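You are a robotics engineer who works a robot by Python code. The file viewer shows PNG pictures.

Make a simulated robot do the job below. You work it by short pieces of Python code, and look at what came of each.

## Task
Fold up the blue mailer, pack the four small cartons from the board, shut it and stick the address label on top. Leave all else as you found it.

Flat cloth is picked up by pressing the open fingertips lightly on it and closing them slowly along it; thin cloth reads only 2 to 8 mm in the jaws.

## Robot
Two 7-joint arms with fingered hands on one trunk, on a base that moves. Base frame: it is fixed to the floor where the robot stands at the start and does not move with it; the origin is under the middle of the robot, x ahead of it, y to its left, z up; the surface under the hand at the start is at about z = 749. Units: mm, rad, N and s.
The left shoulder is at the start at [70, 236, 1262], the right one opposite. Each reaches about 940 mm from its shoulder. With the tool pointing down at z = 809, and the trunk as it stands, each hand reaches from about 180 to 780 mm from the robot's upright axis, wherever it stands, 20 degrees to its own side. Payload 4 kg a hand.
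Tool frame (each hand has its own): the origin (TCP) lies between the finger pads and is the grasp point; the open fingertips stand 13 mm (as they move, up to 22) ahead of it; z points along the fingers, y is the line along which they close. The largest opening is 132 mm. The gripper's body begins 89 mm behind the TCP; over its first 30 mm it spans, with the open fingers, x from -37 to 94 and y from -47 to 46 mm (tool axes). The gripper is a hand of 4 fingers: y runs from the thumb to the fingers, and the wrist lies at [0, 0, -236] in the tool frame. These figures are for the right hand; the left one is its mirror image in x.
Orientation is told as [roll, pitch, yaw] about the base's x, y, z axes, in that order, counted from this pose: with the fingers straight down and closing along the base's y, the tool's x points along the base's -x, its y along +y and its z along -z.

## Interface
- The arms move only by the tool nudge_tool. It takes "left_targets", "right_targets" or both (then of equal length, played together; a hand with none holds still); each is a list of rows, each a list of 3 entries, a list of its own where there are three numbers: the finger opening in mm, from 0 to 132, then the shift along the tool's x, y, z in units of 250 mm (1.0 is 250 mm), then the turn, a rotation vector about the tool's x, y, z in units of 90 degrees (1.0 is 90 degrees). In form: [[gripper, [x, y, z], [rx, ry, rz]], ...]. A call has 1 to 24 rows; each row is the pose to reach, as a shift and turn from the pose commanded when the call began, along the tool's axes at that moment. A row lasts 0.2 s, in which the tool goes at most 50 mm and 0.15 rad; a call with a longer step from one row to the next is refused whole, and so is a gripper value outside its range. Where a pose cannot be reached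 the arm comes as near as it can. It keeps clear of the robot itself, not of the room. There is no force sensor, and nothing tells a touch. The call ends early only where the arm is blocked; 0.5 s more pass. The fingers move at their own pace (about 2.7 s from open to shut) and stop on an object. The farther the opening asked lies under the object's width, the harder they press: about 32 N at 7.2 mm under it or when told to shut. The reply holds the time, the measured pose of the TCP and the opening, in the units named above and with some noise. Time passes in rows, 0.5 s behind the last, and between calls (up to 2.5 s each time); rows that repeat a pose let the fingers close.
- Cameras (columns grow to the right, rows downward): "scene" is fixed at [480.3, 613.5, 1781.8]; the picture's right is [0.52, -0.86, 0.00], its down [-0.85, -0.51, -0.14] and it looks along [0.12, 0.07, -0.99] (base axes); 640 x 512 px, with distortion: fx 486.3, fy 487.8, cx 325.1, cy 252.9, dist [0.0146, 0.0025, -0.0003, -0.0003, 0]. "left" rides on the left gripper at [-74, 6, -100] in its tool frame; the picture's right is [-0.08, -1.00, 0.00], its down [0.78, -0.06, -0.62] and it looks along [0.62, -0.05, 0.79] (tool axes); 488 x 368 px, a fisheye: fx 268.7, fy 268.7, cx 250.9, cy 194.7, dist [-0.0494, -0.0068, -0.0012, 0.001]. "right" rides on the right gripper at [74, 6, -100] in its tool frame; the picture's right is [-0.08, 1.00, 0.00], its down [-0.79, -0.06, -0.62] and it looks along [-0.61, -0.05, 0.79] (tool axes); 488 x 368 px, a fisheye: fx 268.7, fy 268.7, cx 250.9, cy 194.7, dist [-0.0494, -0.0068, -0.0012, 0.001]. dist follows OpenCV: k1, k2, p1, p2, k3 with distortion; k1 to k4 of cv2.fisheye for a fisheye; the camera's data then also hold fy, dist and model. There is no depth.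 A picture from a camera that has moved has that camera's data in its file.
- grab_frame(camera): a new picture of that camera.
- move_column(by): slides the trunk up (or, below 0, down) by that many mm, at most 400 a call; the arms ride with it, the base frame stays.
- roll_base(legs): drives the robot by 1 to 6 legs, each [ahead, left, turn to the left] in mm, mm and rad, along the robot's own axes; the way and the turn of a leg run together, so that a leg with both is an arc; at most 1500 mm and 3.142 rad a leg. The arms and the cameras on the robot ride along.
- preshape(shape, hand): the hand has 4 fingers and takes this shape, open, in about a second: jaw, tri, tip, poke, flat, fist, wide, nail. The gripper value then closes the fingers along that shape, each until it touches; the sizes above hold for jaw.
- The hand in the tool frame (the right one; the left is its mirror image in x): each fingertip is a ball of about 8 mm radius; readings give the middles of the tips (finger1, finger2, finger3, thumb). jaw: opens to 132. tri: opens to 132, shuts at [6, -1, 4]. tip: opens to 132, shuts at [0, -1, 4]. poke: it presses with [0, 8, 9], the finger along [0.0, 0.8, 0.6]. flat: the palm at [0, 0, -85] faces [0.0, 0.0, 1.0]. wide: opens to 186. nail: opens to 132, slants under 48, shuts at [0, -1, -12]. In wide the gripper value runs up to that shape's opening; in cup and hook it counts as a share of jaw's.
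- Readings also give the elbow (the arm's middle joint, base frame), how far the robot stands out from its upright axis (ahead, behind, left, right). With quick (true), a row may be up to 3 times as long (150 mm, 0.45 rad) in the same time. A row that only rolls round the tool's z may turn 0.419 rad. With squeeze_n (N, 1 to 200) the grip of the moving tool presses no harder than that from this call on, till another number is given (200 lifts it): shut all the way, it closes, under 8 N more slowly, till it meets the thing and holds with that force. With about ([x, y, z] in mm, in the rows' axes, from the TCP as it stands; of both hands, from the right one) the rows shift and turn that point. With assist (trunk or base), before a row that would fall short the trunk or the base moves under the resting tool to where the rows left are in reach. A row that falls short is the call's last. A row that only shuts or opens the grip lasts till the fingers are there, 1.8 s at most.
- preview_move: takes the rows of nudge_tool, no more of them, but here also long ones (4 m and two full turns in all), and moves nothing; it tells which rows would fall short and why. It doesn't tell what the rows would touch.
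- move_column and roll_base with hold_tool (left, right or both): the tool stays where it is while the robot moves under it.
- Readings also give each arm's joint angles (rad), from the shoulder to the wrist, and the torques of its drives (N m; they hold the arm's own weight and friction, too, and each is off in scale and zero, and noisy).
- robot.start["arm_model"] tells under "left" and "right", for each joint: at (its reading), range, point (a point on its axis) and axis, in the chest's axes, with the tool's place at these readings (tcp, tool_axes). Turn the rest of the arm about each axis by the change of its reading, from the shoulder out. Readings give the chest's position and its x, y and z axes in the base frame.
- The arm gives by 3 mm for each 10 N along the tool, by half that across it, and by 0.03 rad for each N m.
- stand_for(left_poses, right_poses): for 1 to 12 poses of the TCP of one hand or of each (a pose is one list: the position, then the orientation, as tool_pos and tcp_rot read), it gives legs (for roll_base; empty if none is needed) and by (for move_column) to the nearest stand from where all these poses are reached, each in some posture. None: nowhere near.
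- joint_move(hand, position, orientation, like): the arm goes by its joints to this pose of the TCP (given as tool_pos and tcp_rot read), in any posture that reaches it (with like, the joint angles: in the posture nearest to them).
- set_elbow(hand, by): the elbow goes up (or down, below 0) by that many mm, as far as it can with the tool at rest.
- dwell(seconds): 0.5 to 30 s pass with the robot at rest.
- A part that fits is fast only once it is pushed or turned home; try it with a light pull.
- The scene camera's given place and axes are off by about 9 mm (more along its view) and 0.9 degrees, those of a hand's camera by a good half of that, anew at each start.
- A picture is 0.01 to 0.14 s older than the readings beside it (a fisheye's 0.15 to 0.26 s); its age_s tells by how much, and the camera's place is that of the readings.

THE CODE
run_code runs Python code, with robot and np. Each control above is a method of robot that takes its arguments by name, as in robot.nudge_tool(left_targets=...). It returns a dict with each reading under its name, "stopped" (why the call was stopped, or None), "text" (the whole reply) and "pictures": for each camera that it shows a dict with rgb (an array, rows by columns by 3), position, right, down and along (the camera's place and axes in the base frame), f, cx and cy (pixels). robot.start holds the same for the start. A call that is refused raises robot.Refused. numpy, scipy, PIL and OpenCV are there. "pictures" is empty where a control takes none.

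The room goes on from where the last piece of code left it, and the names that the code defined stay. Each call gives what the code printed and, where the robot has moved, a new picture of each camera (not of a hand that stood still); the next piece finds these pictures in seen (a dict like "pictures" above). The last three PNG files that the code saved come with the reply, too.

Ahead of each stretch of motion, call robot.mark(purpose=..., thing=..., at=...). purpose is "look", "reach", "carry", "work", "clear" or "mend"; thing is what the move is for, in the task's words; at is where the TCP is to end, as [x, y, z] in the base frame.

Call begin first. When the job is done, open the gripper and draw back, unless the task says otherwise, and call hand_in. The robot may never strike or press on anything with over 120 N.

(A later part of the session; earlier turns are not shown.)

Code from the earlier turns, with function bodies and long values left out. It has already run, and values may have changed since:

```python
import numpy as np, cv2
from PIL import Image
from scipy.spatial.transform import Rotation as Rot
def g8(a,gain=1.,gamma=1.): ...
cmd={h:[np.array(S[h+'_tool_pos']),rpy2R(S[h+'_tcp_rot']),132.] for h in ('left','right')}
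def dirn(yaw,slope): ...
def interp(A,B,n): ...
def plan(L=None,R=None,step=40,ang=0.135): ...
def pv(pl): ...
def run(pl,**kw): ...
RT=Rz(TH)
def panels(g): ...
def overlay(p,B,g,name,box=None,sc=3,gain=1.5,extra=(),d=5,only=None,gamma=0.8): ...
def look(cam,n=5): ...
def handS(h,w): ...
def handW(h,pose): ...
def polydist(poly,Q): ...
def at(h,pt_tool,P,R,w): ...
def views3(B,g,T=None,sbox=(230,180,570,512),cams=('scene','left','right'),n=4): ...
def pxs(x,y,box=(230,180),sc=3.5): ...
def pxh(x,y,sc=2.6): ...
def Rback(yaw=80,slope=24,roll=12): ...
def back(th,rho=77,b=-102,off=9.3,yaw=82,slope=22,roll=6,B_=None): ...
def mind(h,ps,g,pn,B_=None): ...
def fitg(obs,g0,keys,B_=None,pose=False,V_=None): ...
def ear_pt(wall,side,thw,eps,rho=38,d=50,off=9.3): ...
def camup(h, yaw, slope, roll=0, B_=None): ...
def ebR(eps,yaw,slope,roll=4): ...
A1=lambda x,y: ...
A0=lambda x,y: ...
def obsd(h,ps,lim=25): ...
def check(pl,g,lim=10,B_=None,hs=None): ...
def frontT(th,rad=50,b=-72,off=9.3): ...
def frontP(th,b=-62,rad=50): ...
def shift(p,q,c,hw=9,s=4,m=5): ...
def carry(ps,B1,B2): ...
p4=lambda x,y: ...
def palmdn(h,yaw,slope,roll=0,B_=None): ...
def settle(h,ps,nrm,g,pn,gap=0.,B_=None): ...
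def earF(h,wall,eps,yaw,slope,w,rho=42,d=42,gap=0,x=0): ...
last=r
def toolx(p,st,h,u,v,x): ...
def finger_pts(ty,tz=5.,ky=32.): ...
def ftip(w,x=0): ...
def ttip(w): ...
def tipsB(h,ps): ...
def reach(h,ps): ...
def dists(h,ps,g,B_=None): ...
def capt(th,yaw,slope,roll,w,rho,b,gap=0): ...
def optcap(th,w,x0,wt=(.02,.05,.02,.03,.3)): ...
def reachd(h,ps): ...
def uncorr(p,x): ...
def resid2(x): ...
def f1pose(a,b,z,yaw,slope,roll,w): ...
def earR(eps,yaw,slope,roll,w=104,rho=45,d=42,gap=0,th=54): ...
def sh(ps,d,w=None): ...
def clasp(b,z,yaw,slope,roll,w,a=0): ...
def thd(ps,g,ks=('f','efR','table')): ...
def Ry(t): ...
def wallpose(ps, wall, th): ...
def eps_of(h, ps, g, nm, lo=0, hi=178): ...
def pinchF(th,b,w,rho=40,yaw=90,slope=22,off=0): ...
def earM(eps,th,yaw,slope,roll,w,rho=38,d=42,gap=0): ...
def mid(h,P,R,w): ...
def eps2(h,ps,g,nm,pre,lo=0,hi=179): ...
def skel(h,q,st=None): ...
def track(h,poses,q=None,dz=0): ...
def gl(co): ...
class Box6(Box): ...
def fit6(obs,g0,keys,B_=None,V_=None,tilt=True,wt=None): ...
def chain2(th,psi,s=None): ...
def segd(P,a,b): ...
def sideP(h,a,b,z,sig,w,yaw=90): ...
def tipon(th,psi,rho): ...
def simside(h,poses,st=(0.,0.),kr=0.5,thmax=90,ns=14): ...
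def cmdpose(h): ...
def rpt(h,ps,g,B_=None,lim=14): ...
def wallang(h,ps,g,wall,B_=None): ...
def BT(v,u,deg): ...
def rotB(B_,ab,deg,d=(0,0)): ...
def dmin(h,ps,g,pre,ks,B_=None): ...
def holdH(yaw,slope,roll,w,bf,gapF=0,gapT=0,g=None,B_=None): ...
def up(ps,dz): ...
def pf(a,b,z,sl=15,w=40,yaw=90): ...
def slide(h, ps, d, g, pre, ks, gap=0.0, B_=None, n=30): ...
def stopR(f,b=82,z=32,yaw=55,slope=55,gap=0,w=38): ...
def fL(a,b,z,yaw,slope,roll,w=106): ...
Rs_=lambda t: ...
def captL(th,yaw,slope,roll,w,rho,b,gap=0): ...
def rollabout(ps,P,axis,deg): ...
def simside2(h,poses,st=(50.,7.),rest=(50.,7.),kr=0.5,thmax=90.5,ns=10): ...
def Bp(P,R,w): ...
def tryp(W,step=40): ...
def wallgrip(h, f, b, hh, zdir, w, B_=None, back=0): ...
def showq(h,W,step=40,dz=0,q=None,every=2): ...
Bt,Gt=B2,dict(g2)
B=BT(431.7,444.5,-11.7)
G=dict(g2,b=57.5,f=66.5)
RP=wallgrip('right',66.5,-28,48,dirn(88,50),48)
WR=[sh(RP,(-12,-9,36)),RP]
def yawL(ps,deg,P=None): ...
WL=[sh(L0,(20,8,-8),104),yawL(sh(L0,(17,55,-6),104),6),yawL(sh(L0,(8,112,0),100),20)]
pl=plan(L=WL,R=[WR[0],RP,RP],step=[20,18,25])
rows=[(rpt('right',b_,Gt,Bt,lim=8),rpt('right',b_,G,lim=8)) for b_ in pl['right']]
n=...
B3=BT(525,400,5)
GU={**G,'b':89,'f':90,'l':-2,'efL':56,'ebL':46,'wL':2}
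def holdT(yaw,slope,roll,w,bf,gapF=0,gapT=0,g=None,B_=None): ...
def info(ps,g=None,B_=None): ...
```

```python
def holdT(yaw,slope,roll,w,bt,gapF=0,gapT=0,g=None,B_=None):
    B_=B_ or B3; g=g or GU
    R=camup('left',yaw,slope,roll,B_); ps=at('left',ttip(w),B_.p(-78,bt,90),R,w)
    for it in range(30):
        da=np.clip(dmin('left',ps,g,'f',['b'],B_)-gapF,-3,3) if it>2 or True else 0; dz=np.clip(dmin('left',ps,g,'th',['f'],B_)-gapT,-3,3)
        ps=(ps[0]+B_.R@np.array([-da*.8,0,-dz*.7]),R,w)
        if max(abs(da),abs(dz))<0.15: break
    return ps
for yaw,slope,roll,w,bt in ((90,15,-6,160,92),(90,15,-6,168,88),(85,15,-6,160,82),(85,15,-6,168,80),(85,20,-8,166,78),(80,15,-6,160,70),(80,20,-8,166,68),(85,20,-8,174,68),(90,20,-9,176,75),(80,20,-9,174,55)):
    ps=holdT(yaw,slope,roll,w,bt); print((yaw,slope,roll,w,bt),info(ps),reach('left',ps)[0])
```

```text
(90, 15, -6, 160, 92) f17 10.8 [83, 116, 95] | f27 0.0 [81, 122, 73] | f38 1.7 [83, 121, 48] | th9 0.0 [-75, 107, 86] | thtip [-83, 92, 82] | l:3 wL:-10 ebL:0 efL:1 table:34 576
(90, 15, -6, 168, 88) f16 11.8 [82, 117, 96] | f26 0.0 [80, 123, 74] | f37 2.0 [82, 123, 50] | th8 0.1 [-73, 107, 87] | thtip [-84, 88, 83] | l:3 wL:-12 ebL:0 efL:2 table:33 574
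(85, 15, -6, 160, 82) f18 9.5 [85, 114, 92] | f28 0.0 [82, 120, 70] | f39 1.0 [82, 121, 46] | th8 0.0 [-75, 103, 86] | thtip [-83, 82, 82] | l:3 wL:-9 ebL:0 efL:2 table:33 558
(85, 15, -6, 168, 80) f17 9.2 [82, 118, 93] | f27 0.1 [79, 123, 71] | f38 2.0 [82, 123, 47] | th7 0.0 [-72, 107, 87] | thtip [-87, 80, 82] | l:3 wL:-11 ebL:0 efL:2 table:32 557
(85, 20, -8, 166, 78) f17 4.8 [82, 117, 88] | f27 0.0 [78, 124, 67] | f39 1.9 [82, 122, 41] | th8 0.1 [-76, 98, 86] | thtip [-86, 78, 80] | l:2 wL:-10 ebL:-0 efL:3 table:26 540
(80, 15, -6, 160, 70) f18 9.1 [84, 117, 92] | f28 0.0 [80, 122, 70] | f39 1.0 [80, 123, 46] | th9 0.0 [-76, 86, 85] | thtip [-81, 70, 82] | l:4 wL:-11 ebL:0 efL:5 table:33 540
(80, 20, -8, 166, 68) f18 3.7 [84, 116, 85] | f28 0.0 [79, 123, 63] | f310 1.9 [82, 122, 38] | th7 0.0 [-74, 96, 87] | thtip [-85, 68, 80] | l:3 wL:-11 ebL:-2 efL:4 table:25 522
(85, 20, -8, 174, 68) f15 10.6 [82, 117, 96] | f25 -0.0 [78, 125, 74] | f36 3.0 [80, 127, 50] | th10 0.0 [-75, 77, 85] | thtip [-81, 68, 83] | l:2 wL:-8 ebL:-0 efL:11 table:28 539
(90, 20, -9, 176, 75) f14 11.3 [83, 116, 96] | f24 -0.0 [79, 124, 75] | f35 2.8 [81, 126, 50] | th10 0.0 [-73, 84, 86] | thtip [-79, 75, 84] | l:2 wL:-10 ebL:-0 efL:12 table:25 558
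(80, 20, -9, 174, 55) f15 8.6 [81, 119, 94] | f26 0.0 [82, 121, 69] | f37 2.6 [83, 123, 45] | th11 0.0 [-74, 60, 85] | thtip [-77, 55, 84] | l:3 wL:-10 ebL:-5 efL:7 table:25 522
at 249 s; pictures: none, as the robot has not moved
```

```python
for yaw,slope,roll,w,bt in ((85,15,-12,164,82),(85,20,-13,166,80),(85,20,-15,168,80),(80,20,-14,168,68),(80,15,-13,168,68),(80,25,-15,168,68),(85,25,-16,170,78),(90,20,-15,172,86),(75,20,-14,168,58),(85,20,-15,176,72)):
    ps=holdT(yaw,slope,roll,w,bt); print((yaw,slope,roll,w,bt),info(ps),reach('left',ps)[0])
```

```text
(85, 15, -12, 164, 82) f17 1.5 [80, 125, 78] | f29 1.1 [83, 119, 52] | f310 0.0 [80, 120, 28] | th7 0.0 [-72, 110, 87] | thtip [-85, 82, 83] | l:7 wL:-4 ebL:0 efL:1 table:16 563
(85, 20, -13, 166, 80) f17 0.0 [79, 124, 75] | f29 0.5 [81, 121, 48] | f311 1.0 [81, 119, 23] | th7 0.0 [-74, 107, 87] | thtip [-87, 80, 81] | l:6 wL:-3 ebL:-0 efL:1 table:12 544
(85, 20, -15, 168, 80) f18 0.9 [83, 120, 66] | f29 0.4 [79, 123, 43] | f311 0.0 [79, 121, 17] | th6 0.0 [-71, 114, 87] | thtip [-89, 80, 81] | l:9 wL:3 ebL:0 efL:1 table:6 546
(80, 20, -14, 168, 68) f18 0.0 [80, 122, 68] | f210 0.2 [80, 120, 43] | f311 0.2 [77, 123, 19] | th6 0.0 [-73, 103, 87] | thtip [-88, 68, 81] | l:8 wL:2 ebL:-5 efL:2 table:9 527
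(80, 15, -13, 168, 68) f17 1.5 [79, 126, 75] | f29 1.1 [82, 121, 49] | f310 0.0 [79, 121, 25] | th7 0.0 [-73, 96, 87] | thtip [-85, 68, 84] | l:8 wL:-1 ebL:-4 efL:3 table:13 546
(80, 25, -15, 168, 68) f19 0.0 [81, 120, 62] | f211 0.9 [80, 121, 36] | f312 2.3 [76, 125, 13] | th6 0.0 [-75, 103, 87] | thtip [-90, 68, 78] | l:11 wL:5 ebL:-4 efL:2 table:5 508
(85, 25, -16, 170, 78) f18 0.0 [81, 121, 63] | f210 0.9 [80, 121, 37] | f312 1.7 [80, 122, 11] | th6 0.0 [-73, 111, 87] | thtip [-92, 78, 79] | l:10 wL:4 ebL:-1 efL:1 table:3 527
(90, 20, -15, 172, 86) f16 0.0 [81, 122, 73] | f27 1.0 [80, 124, 49] | f39 1.4 [81, 122, 22] | th7 0.0 [-70, 111, 87] | thtip [-88, 86, 83] | l:6 wL:-2 ebL:0 efL:1 table:7 563
(75, 20, -14, 168, 58) f19 0.0 [79, 123, 65] | f211 0.1 [79, 121, 39] | f312 0.2 [76, 123, 16] | th6 0.0 [-76, 95, 86] | thtip [-88, 58, 80] | l:10 wL:5 ebL:-9 efL:2 table:8 509
(85, 20, -15, 176, 72) f16 0.0 [81, 123, 73] | f27 1.1 [79, 124, 48] | f39 2.1 [82, 122, 22] | th7 0.0 [-71, 98, 87] | thtip [-87, 72, 83] | l:7 wL:-2 ebL:-2 efL:4 table:6 545
at 249 s; pictures: none, as the robot has not moved
```

```python
LT=holdT(80,19,-13.5,164,68); print(info(LT))
L1=(cmd['left'][0]+B.R@np.array([5,45,14.]),LT[1],100.)
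Rc=(RP[0],RP[1],0.)
pl=plan(L=[L1],R=[(RP[0],RP[1],0.)],step=12); pl['right']=[Rc]*len(pl['left'])
pl['left'].append(pl['left'][-1]); pl['right'].append(Rc)
print(len(pl['left']),[rpt('left',p,G,lim=15) for p in pl['left']],reach('left',L1)[0]); pv(pl)
robot.mark(purpose='mend',thing='front wall of the mailer',at=RP[0].round().tolist())
run(pl)
print(last['right_fingertips'])
V=views3(B,G)
```

```text
f18 1.1 [82, 121, 71] | f29 0.6 [79, 123, 48] | f311 0.0 [79, 121, 22] | th7 0.0 [-73, 97, 87] | thtip [-83, 68, 82] | l:7 wL:-1 ebL:-3 efL:4 table:12
5 ['', '', '', '', ''] 655
5 rows; every row is in reach
left fingertips at the last pose, as now bent (base frame): [[550.0, 730.0, 828.0], [543.0, 735.0, 806.0], [535.0, 740.0, 785.0], [438.0, 689.0, 833.0]]
right fingertips at the last pose, as now bent (base frame): [[325.0, 485.0, 814.0], [328.0, 468.0, 800.0], [333.0, 450.0, 786.0], [265.0, 462.0, 789.0]]
t 250.2 stopped None
  >> left joints allow a turn about the tool's z of: [6.283, -1.571]
  >> right joints allow a turn about the tool's z of: [2.269, -6.283]
  left pos [490.1 715.6 819.9] err [ 1.2 -0.9 -1.1] rot err [-0.001  0.002 -0.005] w 98.8 elbow [ 202.  818. 1138.] q [ 0.65  1.16 -1.22  0.99 -0.94  1.23  1.83]
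  right pos [296.9 462.3 798.5] err [-0.6  1.   0.2] rot err [ 0.001  0.003 -0.006] w 15.4 elbow [387. -24. 997.] q [ 0.67  0.32 -1.68  2.08 -0.47 -0.96  2.35]
[[22.9, 18.3, 5.0], [-0.1, 13.3, 4.9], [-23.1, 15.1, 5.1], [0.6, -16.4, 3.7]]
at 251 s; pictures: scene, right, left, a.png, b.png, c.png
```

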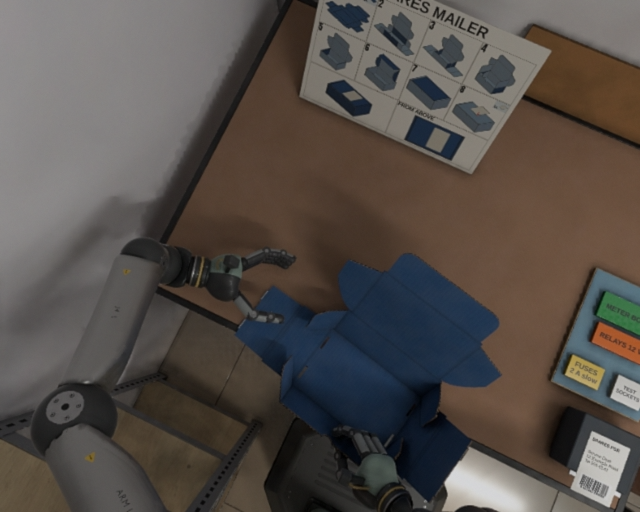

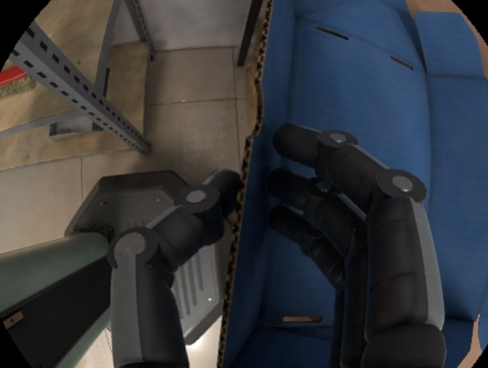

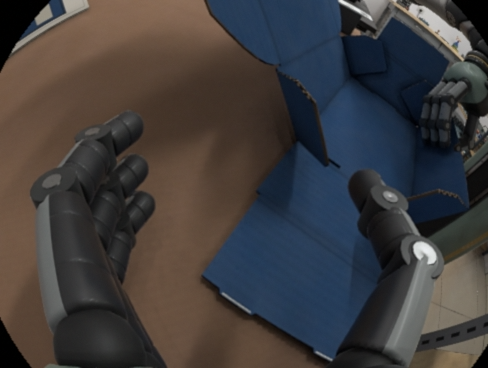

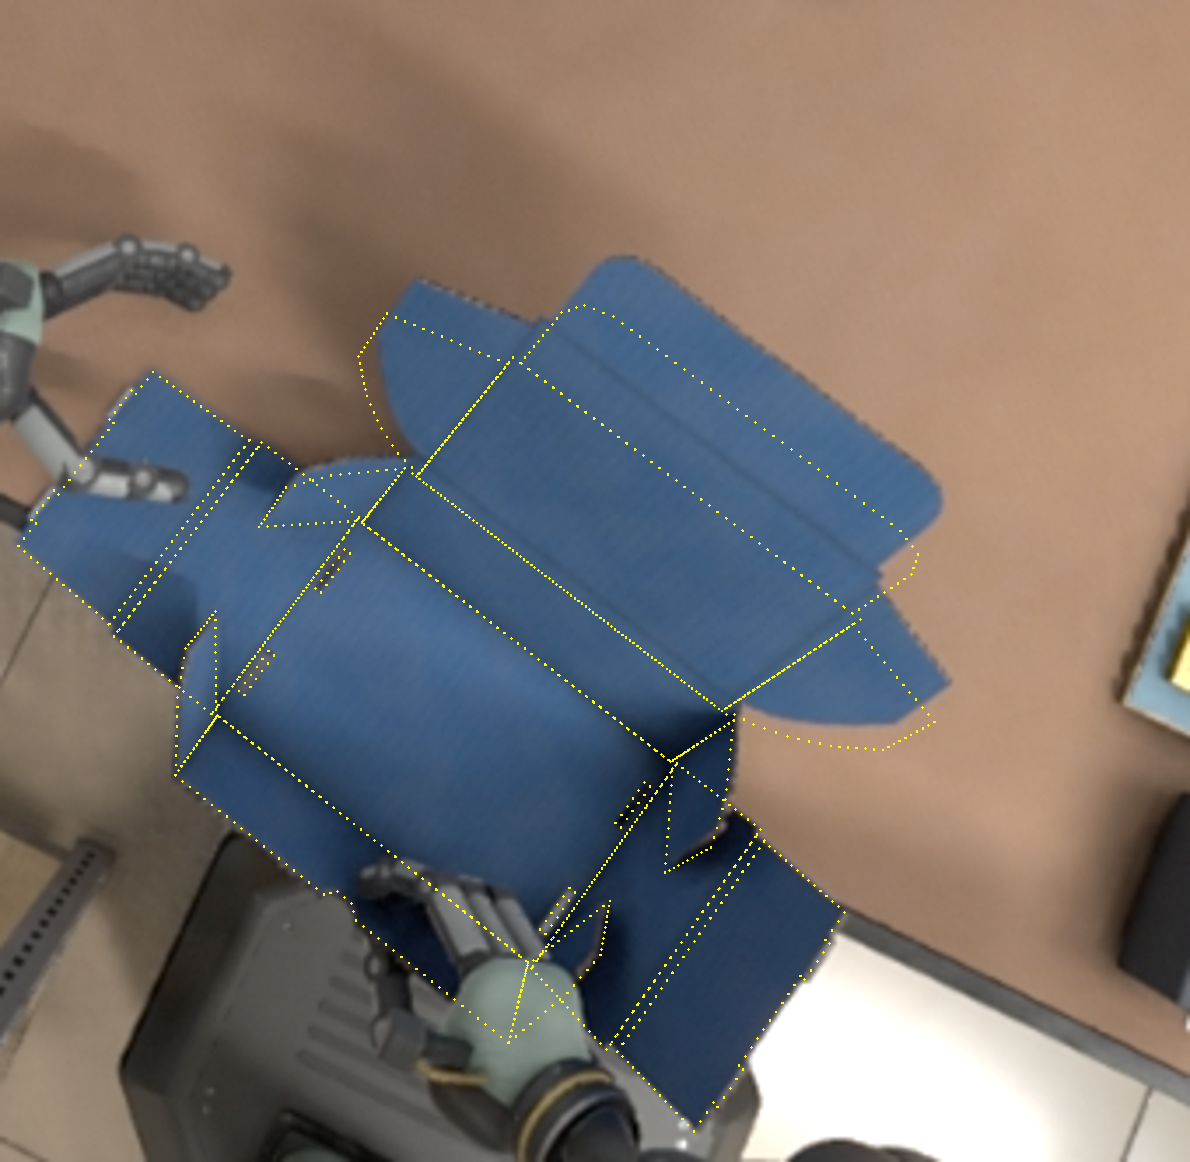

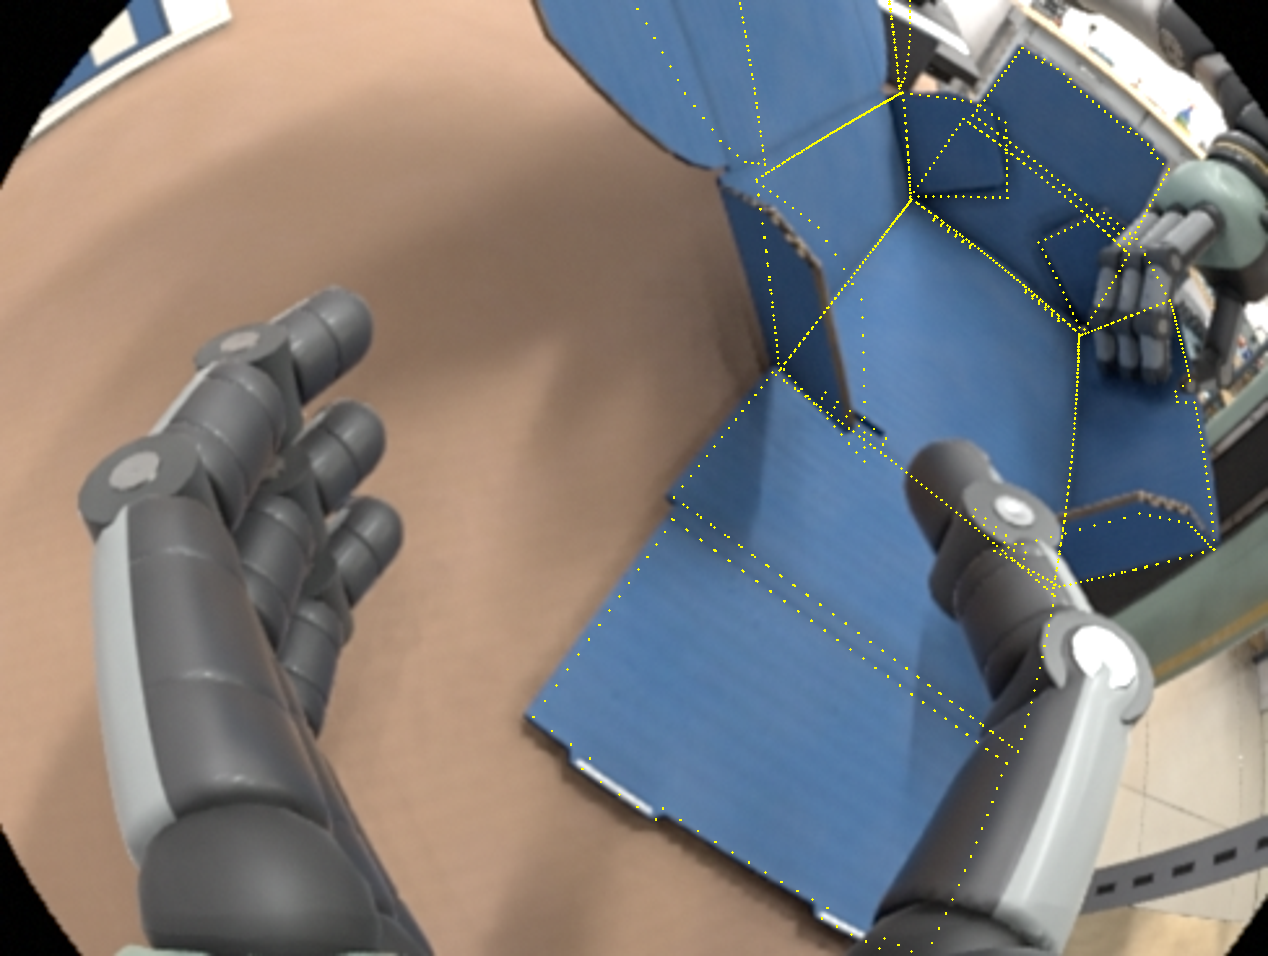

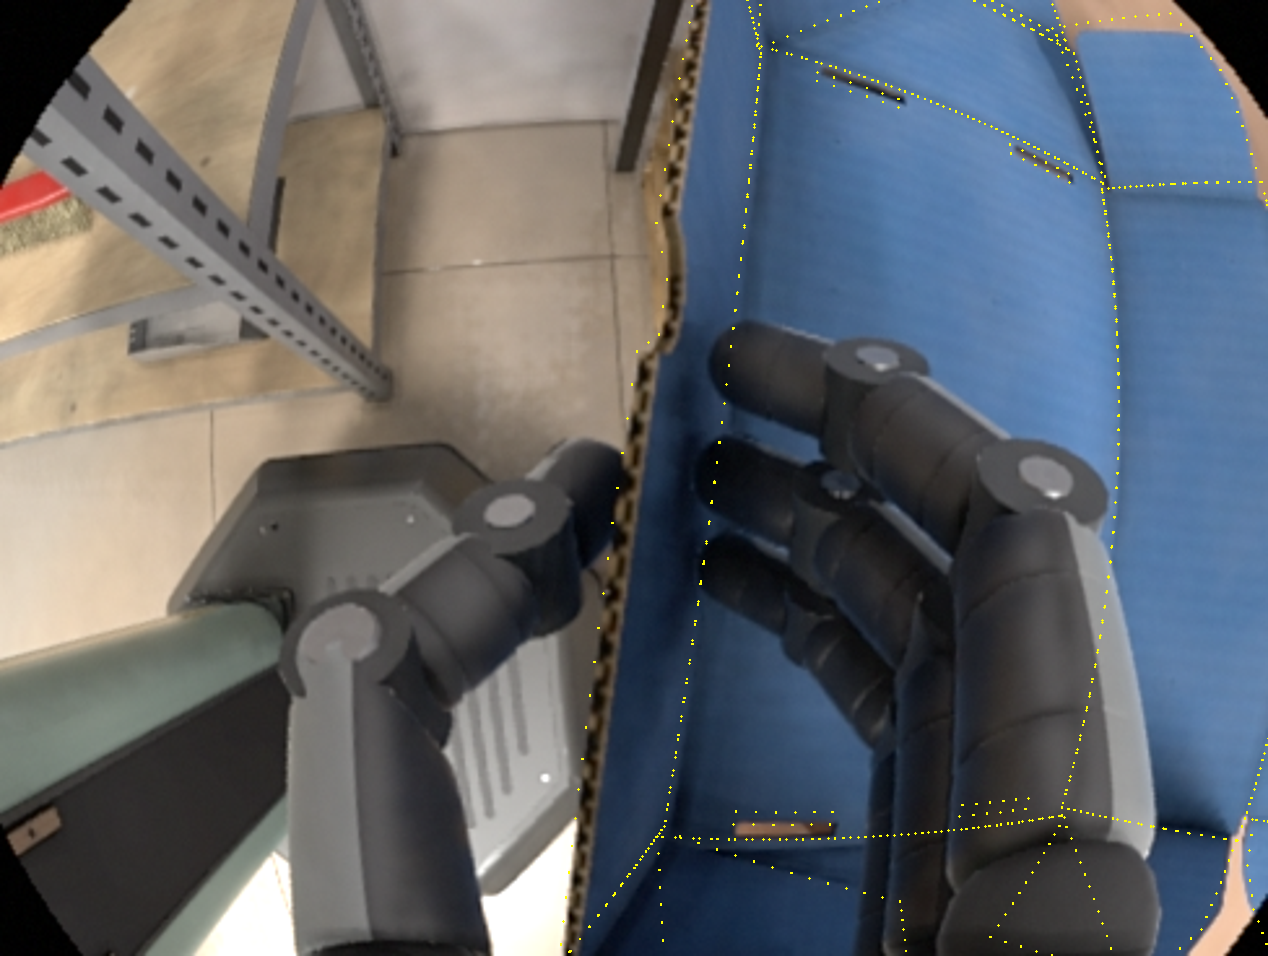

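```python
import re, ast
def tipsnow(h):
    t=robot.preview_move(**{h+'_targets':[[cmd[h][2],[0,0,0],[0,0,0]]]})['text']
    P=np.array(ast.literal_eval(re.search(h+r' fingertips.*?: (\[\[.*\]\])',t).group(1))); return (P-cmd[h][0])@cmd[h][1]
print(tipsnow('right').round(1))
p=look('right',3); Image.fromarray(g8(p['rgb'].astype(float),1.8,0.8)).resize((1220,920),Image.BICUBIC).save('c.png')
```

```text
[[ 23.5  13.5   5.6]
 [  0.7   8.3   5.5]
 [-22.6   9.1   5.3]
 [  0.9 -12.    4.6]]
at 251 s; pictures: scene, c.png
```

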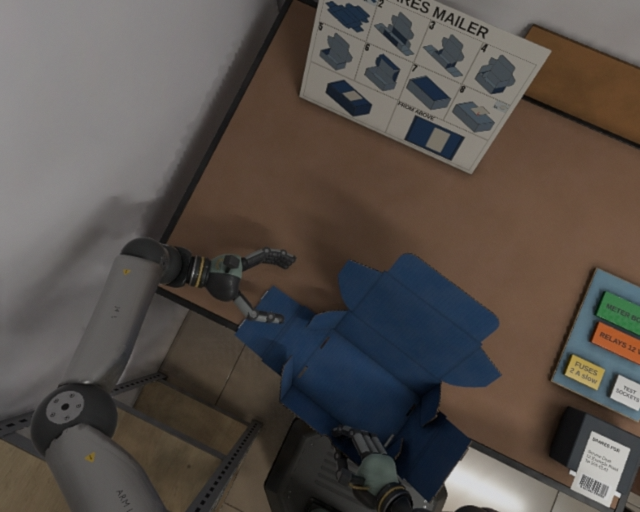

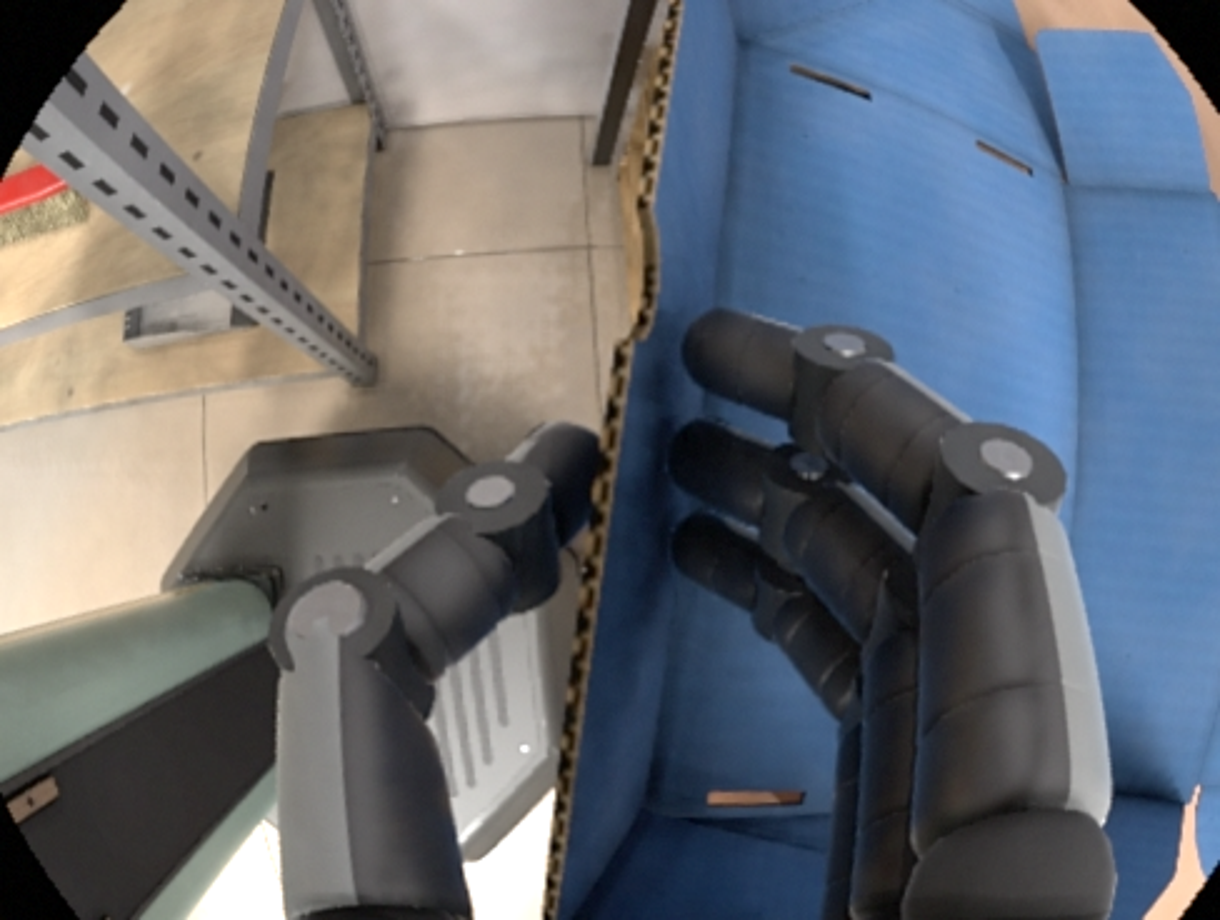

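```python
RP3=wallgrip('right',90,-28,48,dirn(90,50),0,B3)
W=[up(interp(tuple(cmd['right']),RP3,2)[0],3),up(RP3,1.5)]
pl=plan(R=W,step=14,ang=0.06); print(len(pl['right']),np.degrees(Rot.from_matrix(RP3[1]@RP[1].T).as_rotvec()).round(1))
t=tryp(W,step=14); print(t); assert t[1].startswith('every')
robot.mark(purpose='mend',thing='blue mailer',at=RP3[0].round().tolist())
run(pl)
print(last['right_fingertips'])
B=B3; G=dict(G,b=50,f=90)
V=views3(B,G,sbox=(230,150,570,482))
```

```text
10 [-0.2 10.9  5.6]
(10, 'every row is in reach')
t 253.0 stopped None
  >> right joints allow a turn about the tool's z of: [0.524, -5.934]
  left pos [490.1 715.4 820. ] err [ 1.2 -1.1 -1. ] rot err [-0.001  0.    -0.004] w 98.8 elbow [ 202.  819. 1138.] q [ 0.66  1.16 -1.22  0.98 -0.94  1.23  1.83]
  right pos [422.8 403.8 804. ] err [-0.4  0.8  0.5] rot err [-0.002 -0.002  0.001] w 1.9 elbow [ 431.  -78. 1057.] q [ 0.86  0.5  -1.45  1.91 -0.83 -0.34  2.5 ]
[[23.8, 5.7, 3.5], [0.1, 6.2, 5.4], [-23.0, 7.4, 5.1], [0.1, -7.9, 2.2]]
at 253 s; pictures: scene, right, a.png, b.png, c.png
```

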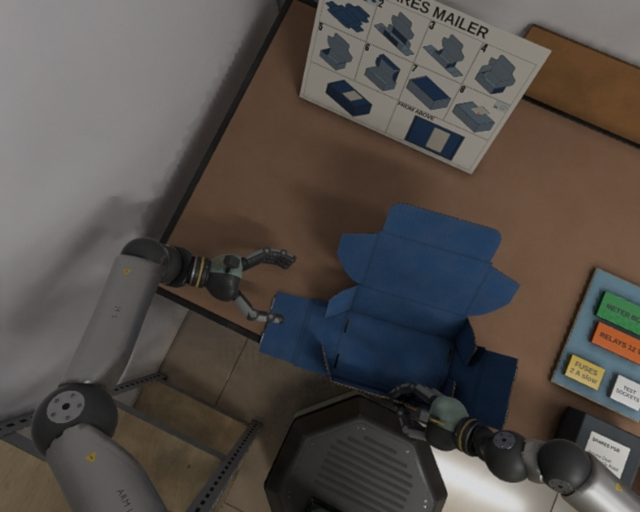

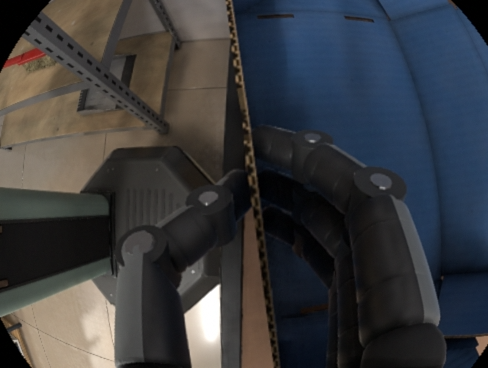

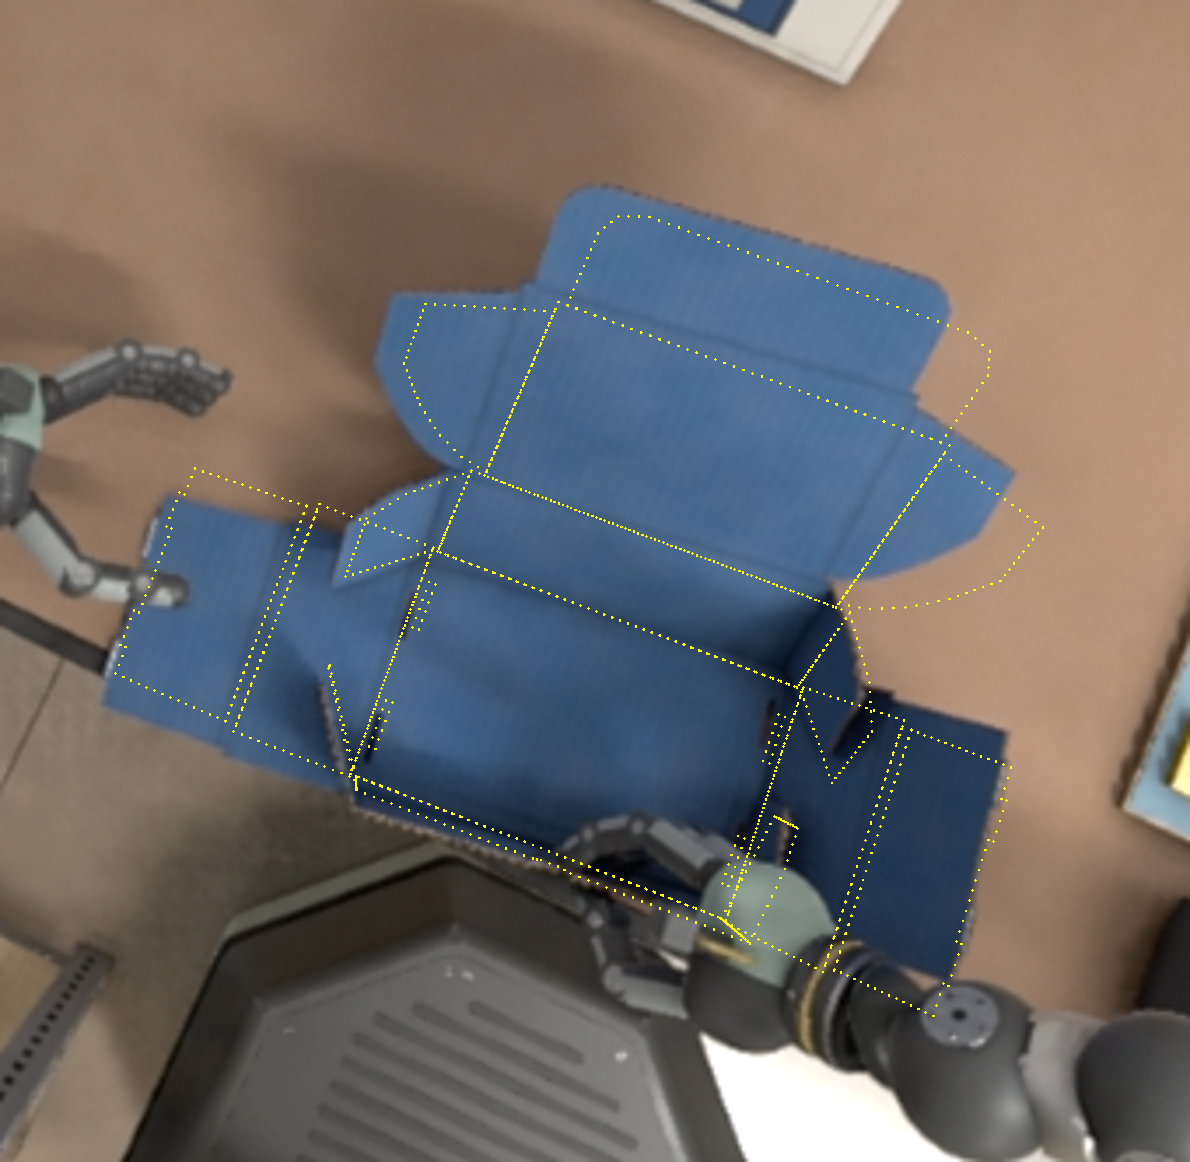

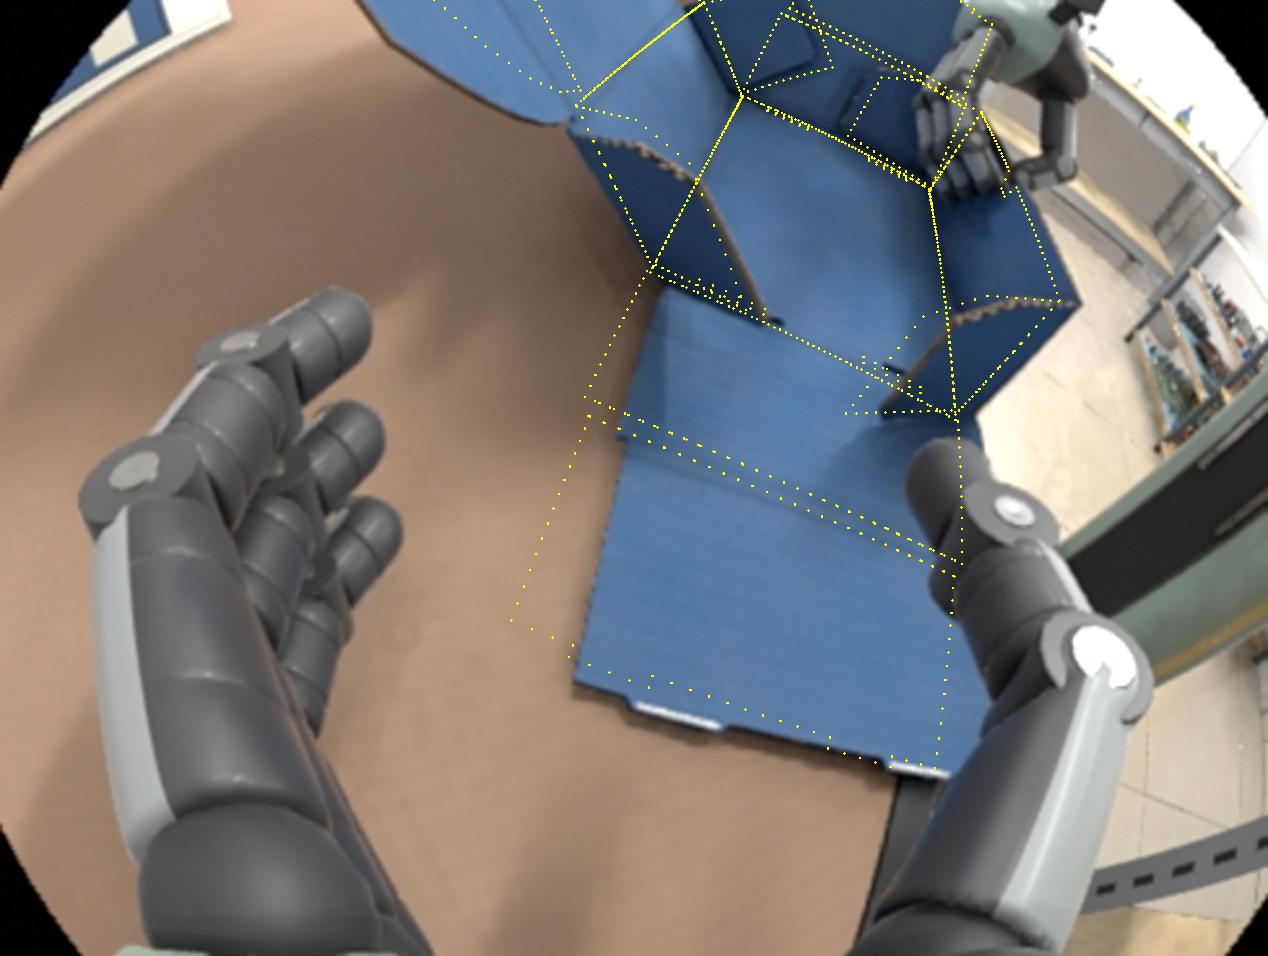

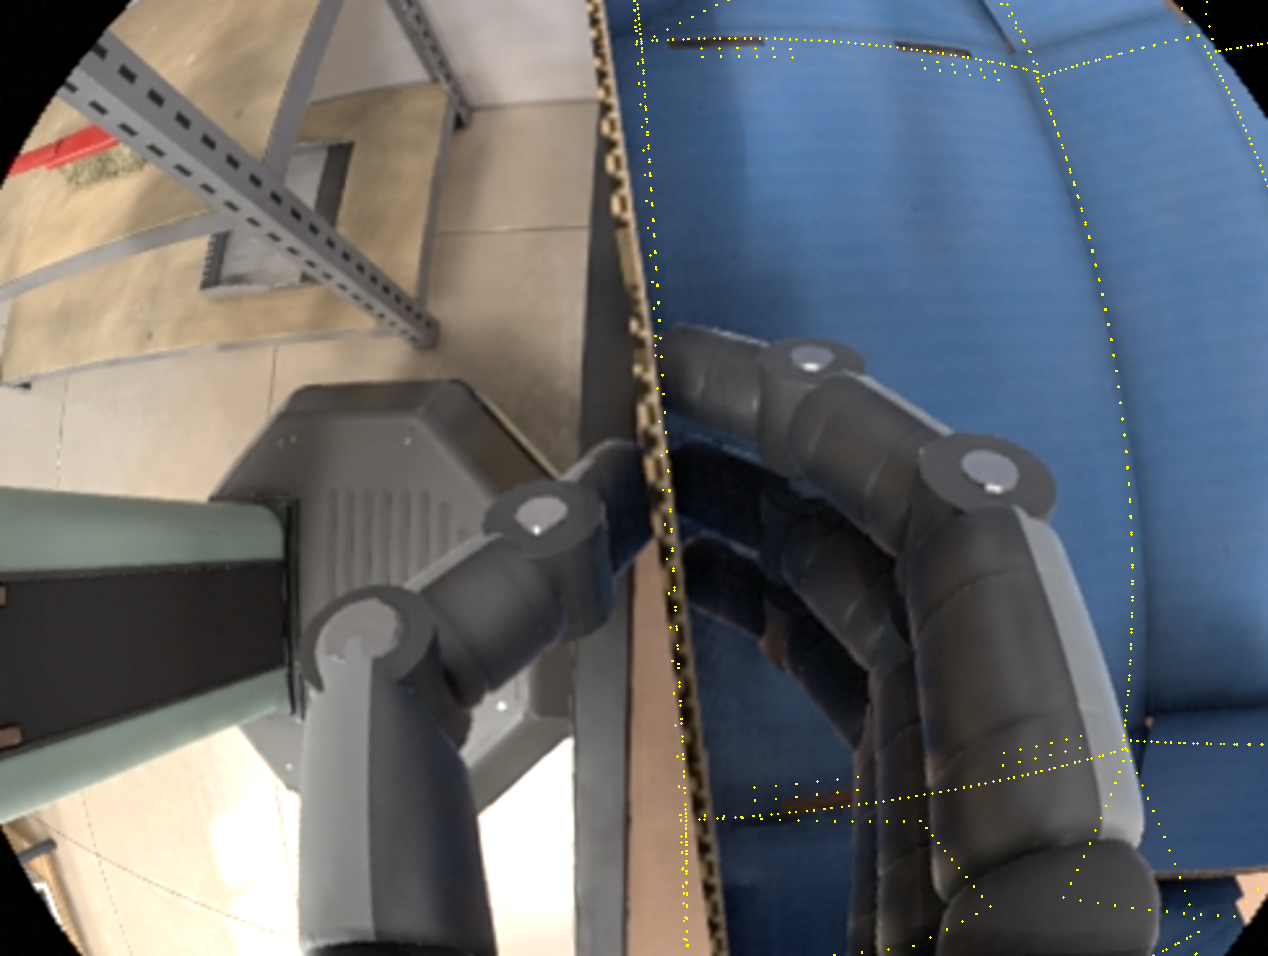

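```python
ps_=lambda x,y:pxs(x,y,(230,150))
obs=[('left','b',2,pxh(570,130)),('left','base',2,pxh(664,285)),('left','base',3,pxh(737,95)),('left','f',2,pxh(1079,303)),('left','oL',2,pxh(616,437)),('left','iL',2,pxh(574,680)),('left','ebL',2,pxh(702,184)),('left','ebL',1,pxh(768,322)),('left','efL',1,pxh(882,415)),('left','efL',2,pxh(938,343)),
('right','slot1L',None,pxh(715,43)),('right','slot0L',None,pxh(933,49)),('right','base',3,pxh(1147,716)),
('scene','f',2,ps_(357,808)),('scene','wR',5,ps_(1016,471)),('scene','wL',5,ps_(393,294)),('scene','iL',11,ps_(104,705)),('scene','iL',2,ps_(166,494)),('scene','oL',3,ps_(222,752)),('scene','iR',2,ps_(1008,732)),('scene','ebR',1,ps_(832,757))]
g2,B2=fit6(obs,G,['b','l','f','oR','ebL','efL','ebR'],tilt=True)
for c,nm in zip(('scene','left','right'),('a.png','b.png','c.png')): overlay(V[c],B2,g2,nm,box=(230,150,570,482) if c=='scene' else None,sc=3.5 if c=='scene' else 2.6,gain=1.6)
print(B2.o@RT, np.degrees(Rot.from_matrix(RT.T@B2.R).as_rotvec()))
```

```text
{'b': 45.3, 'f': 90.5, 'efR': 81.4, 'ebR': 68.0, 'efL': 57.3, 'ebL': 45.6, 'l': 0.2, 'oR': 53.4, 'sR': 4, 'iR': 4, 'wL': 3} shift [-0.7  4.7  2.9] rot [-0.31  0.9   4.04] 
res [-0.1 -0.1  1.2  2.8 -2.1 -0.8 -0.8  0.1  1.2 -1.3  0.  -0.4 -1.  -0.4  2.1  1.6 -3.8  4.3  4.4 -5.1  2.3  0.1  0.9 -0.  -0.6  0.8 -2.8 -3.1 -1.7  0.1 -0.6  0.1 -0.2  0.3  2.1  0.1  2.5  1.7 -0.5
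  1.3 -0.  -0.2]
[523.90237709 404.62134099 752.24065673] [-0.3510841   0.88621946  9.0383352 ]
at 253 s; pictures: a.png, b.png, c.png
```

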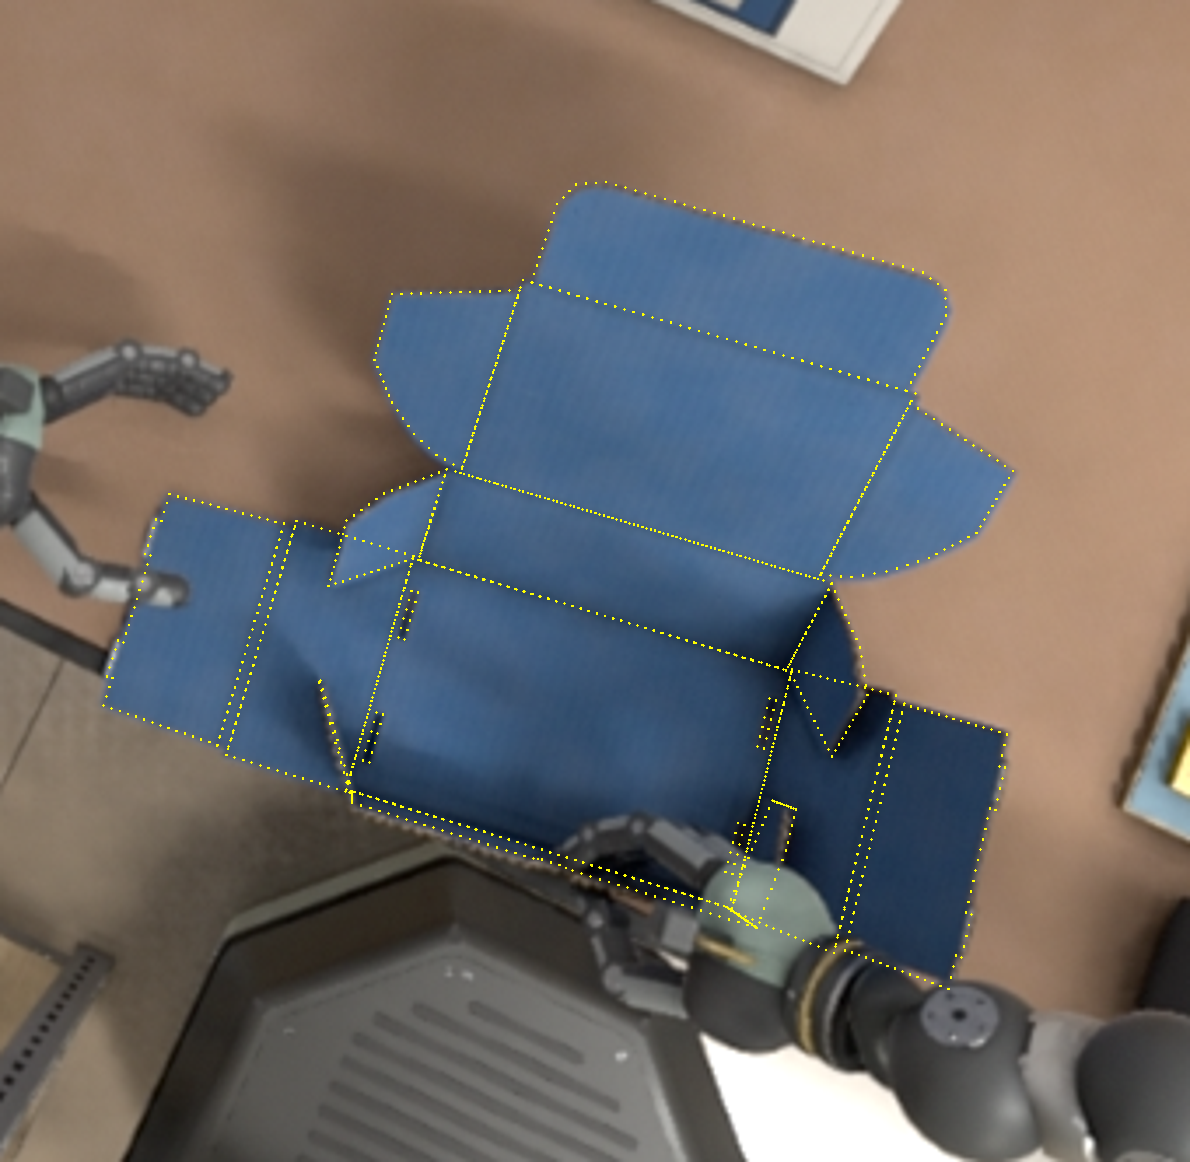

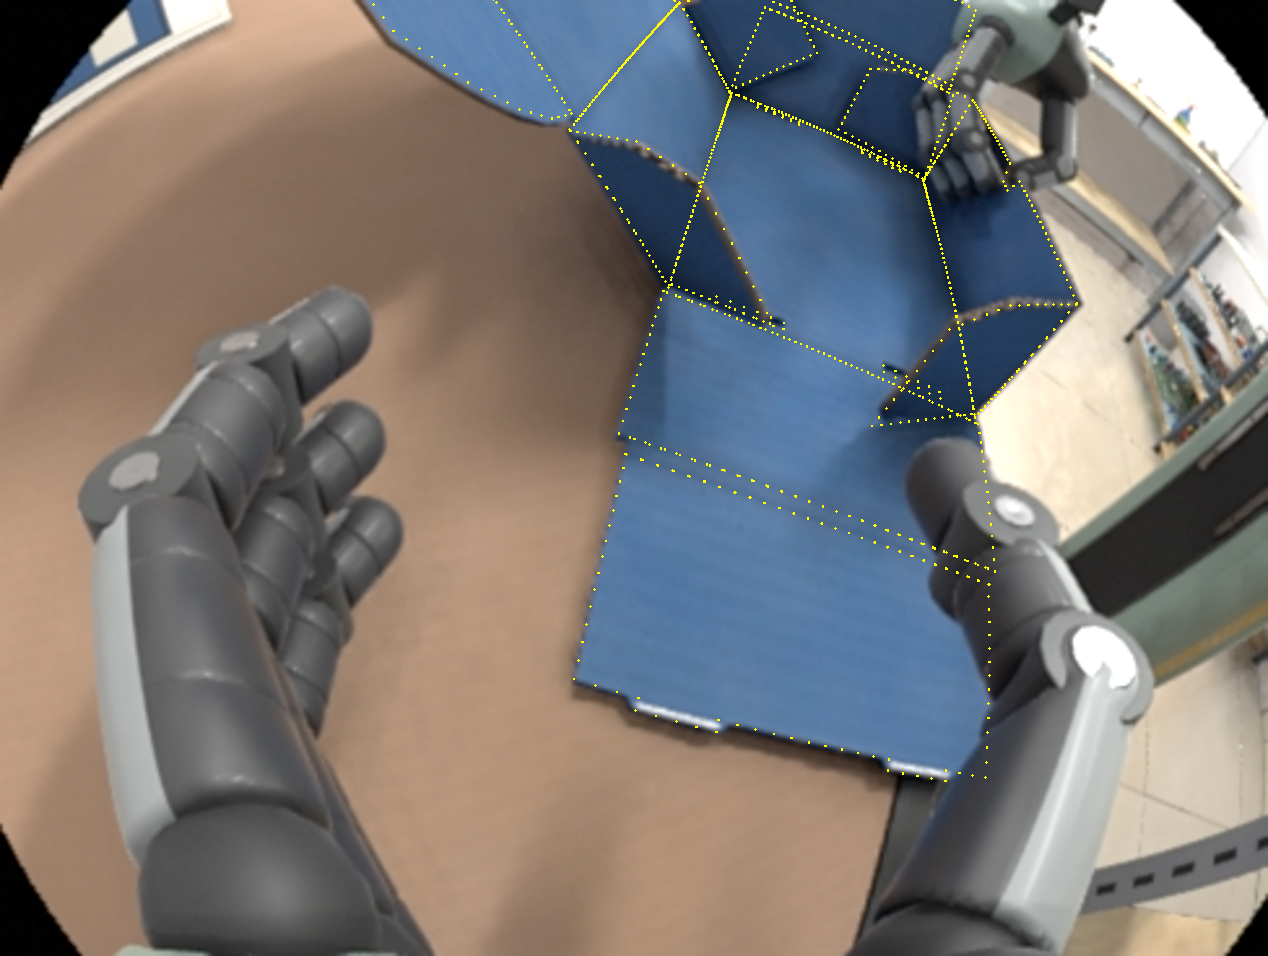

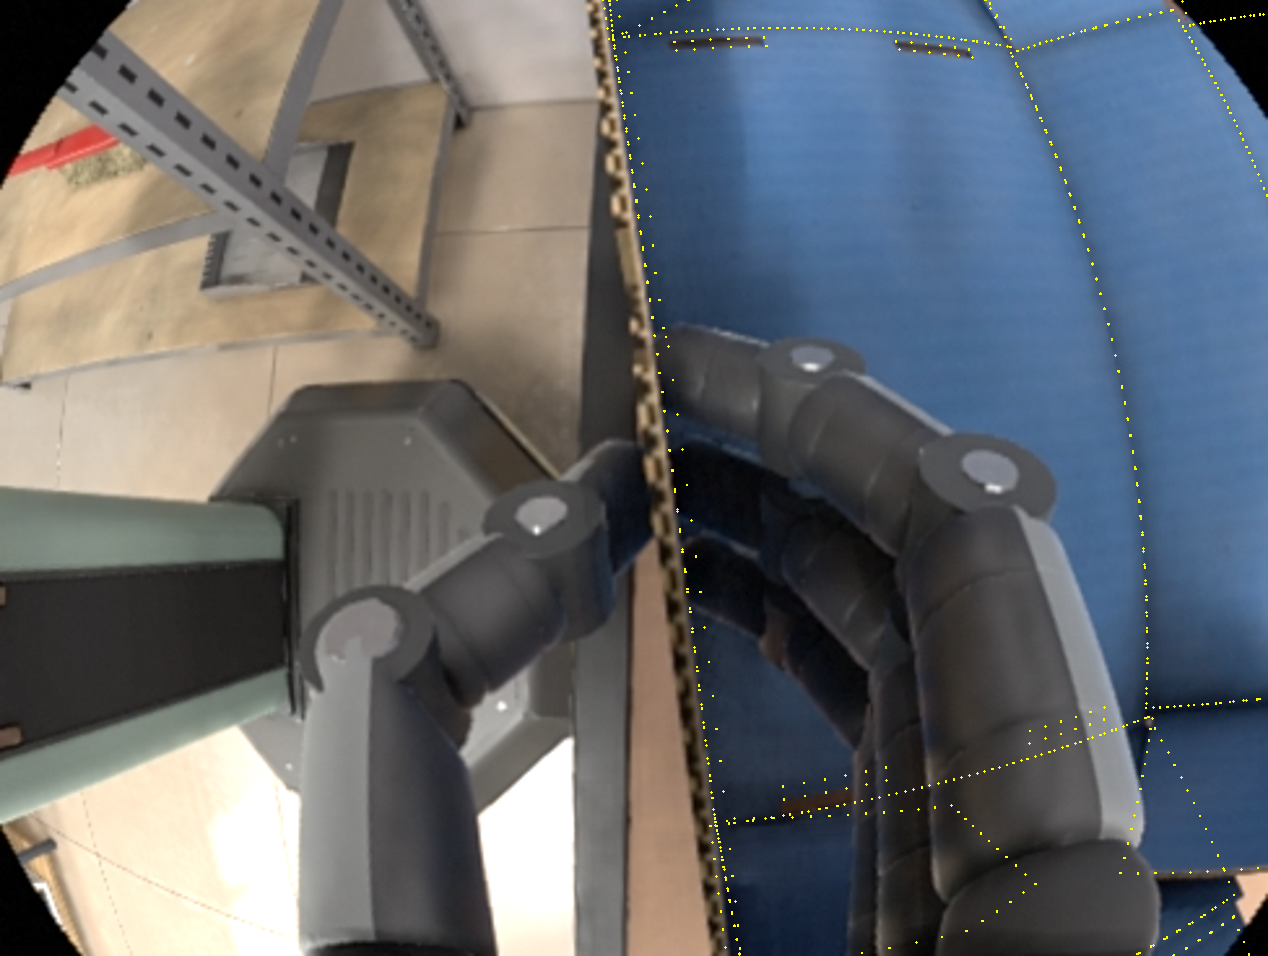

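```python
Bnow=BT(523.9,404.6,9.0); G=dict(g2)
B=B3=BT(536,406.5,9.0)
GU={**G,'b':89,'f':90,'l':-1}
LT=holdT(80,19,-13.5,164,68,g=GU); print(info(LT),reach('left',LT)[0])
def wallang(ps,b0=45):
    n,C,r_=handW('left',ps); n=np.array(n); Q=B.inv(C); m=np.char.startswith(n,'f')
    for bb in np.arange(92,b0-.1,-1.):
        P=panels({**GU,'b':bb}); d=min((polydist(P[k],Q[m])-r_[m]-1.3).min() for k in ('b','l'))
        if d<0: return bb+1
    return b0
for d in [(92,75,4),(92,45,4),(90,20,4),(75,12,5),(60,8,6),(45,5,7),(30,3,8),(15,1,9),(0,0,9),(0,0,0)]:
    ps=sh(LT,d); bb=wallang(ps); print(d,bb,rpt('left',ps,{**GU,'b':bb},lim=9),reach('left',ps)[0])
```

```text
f18 1.1 [82, 121, 71] | f29 0.6 [79, 123, 48] | f311 0.0 [79, 121, 22] | th7 0.0 [-73, 97, 87] | thtip [-83, 68, 82] | l:7 wL:-1 ebL:-3 efL:4 table:12 523
(92, 75, 4) 45  613
(92, 45, 4) 45 f1/wL:5 599
(90, 20, 4) 45 f1/wL:-9 586
(75, 12, 5) 45 f1/wL:-8 572
(60, 8, 6) 45 f1/wL:-9 f1/l:3 f2/ebL:6 560
(45, 5, 7) 51.0 f1/wL:-10 f2/ebL:-0 f1/l:0 f2/b:5 548
(30, 3, 8) 60.0 f1/wL:-9 f2/ebL:-4 f1/l:0 f2/b:2 537
(15, 1, 9) 74.0 f1/wL:-9 f2/ebL:-4 f1/b:0 f1/l:3 thtip/f:6 526
(0, 0, 9) 90.0 f1/wL:-8 f3/ebL:-2 f3/b:0 f1/l:7 th/f:9 517
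(0, 0, 0) 89.0 f3/ebL:-3 f1/wL:-1 f3/b:0 th/f:0 th/efL:4 f1/l:8 523
at 253 s; pictures: none, as the robot has not moved
```

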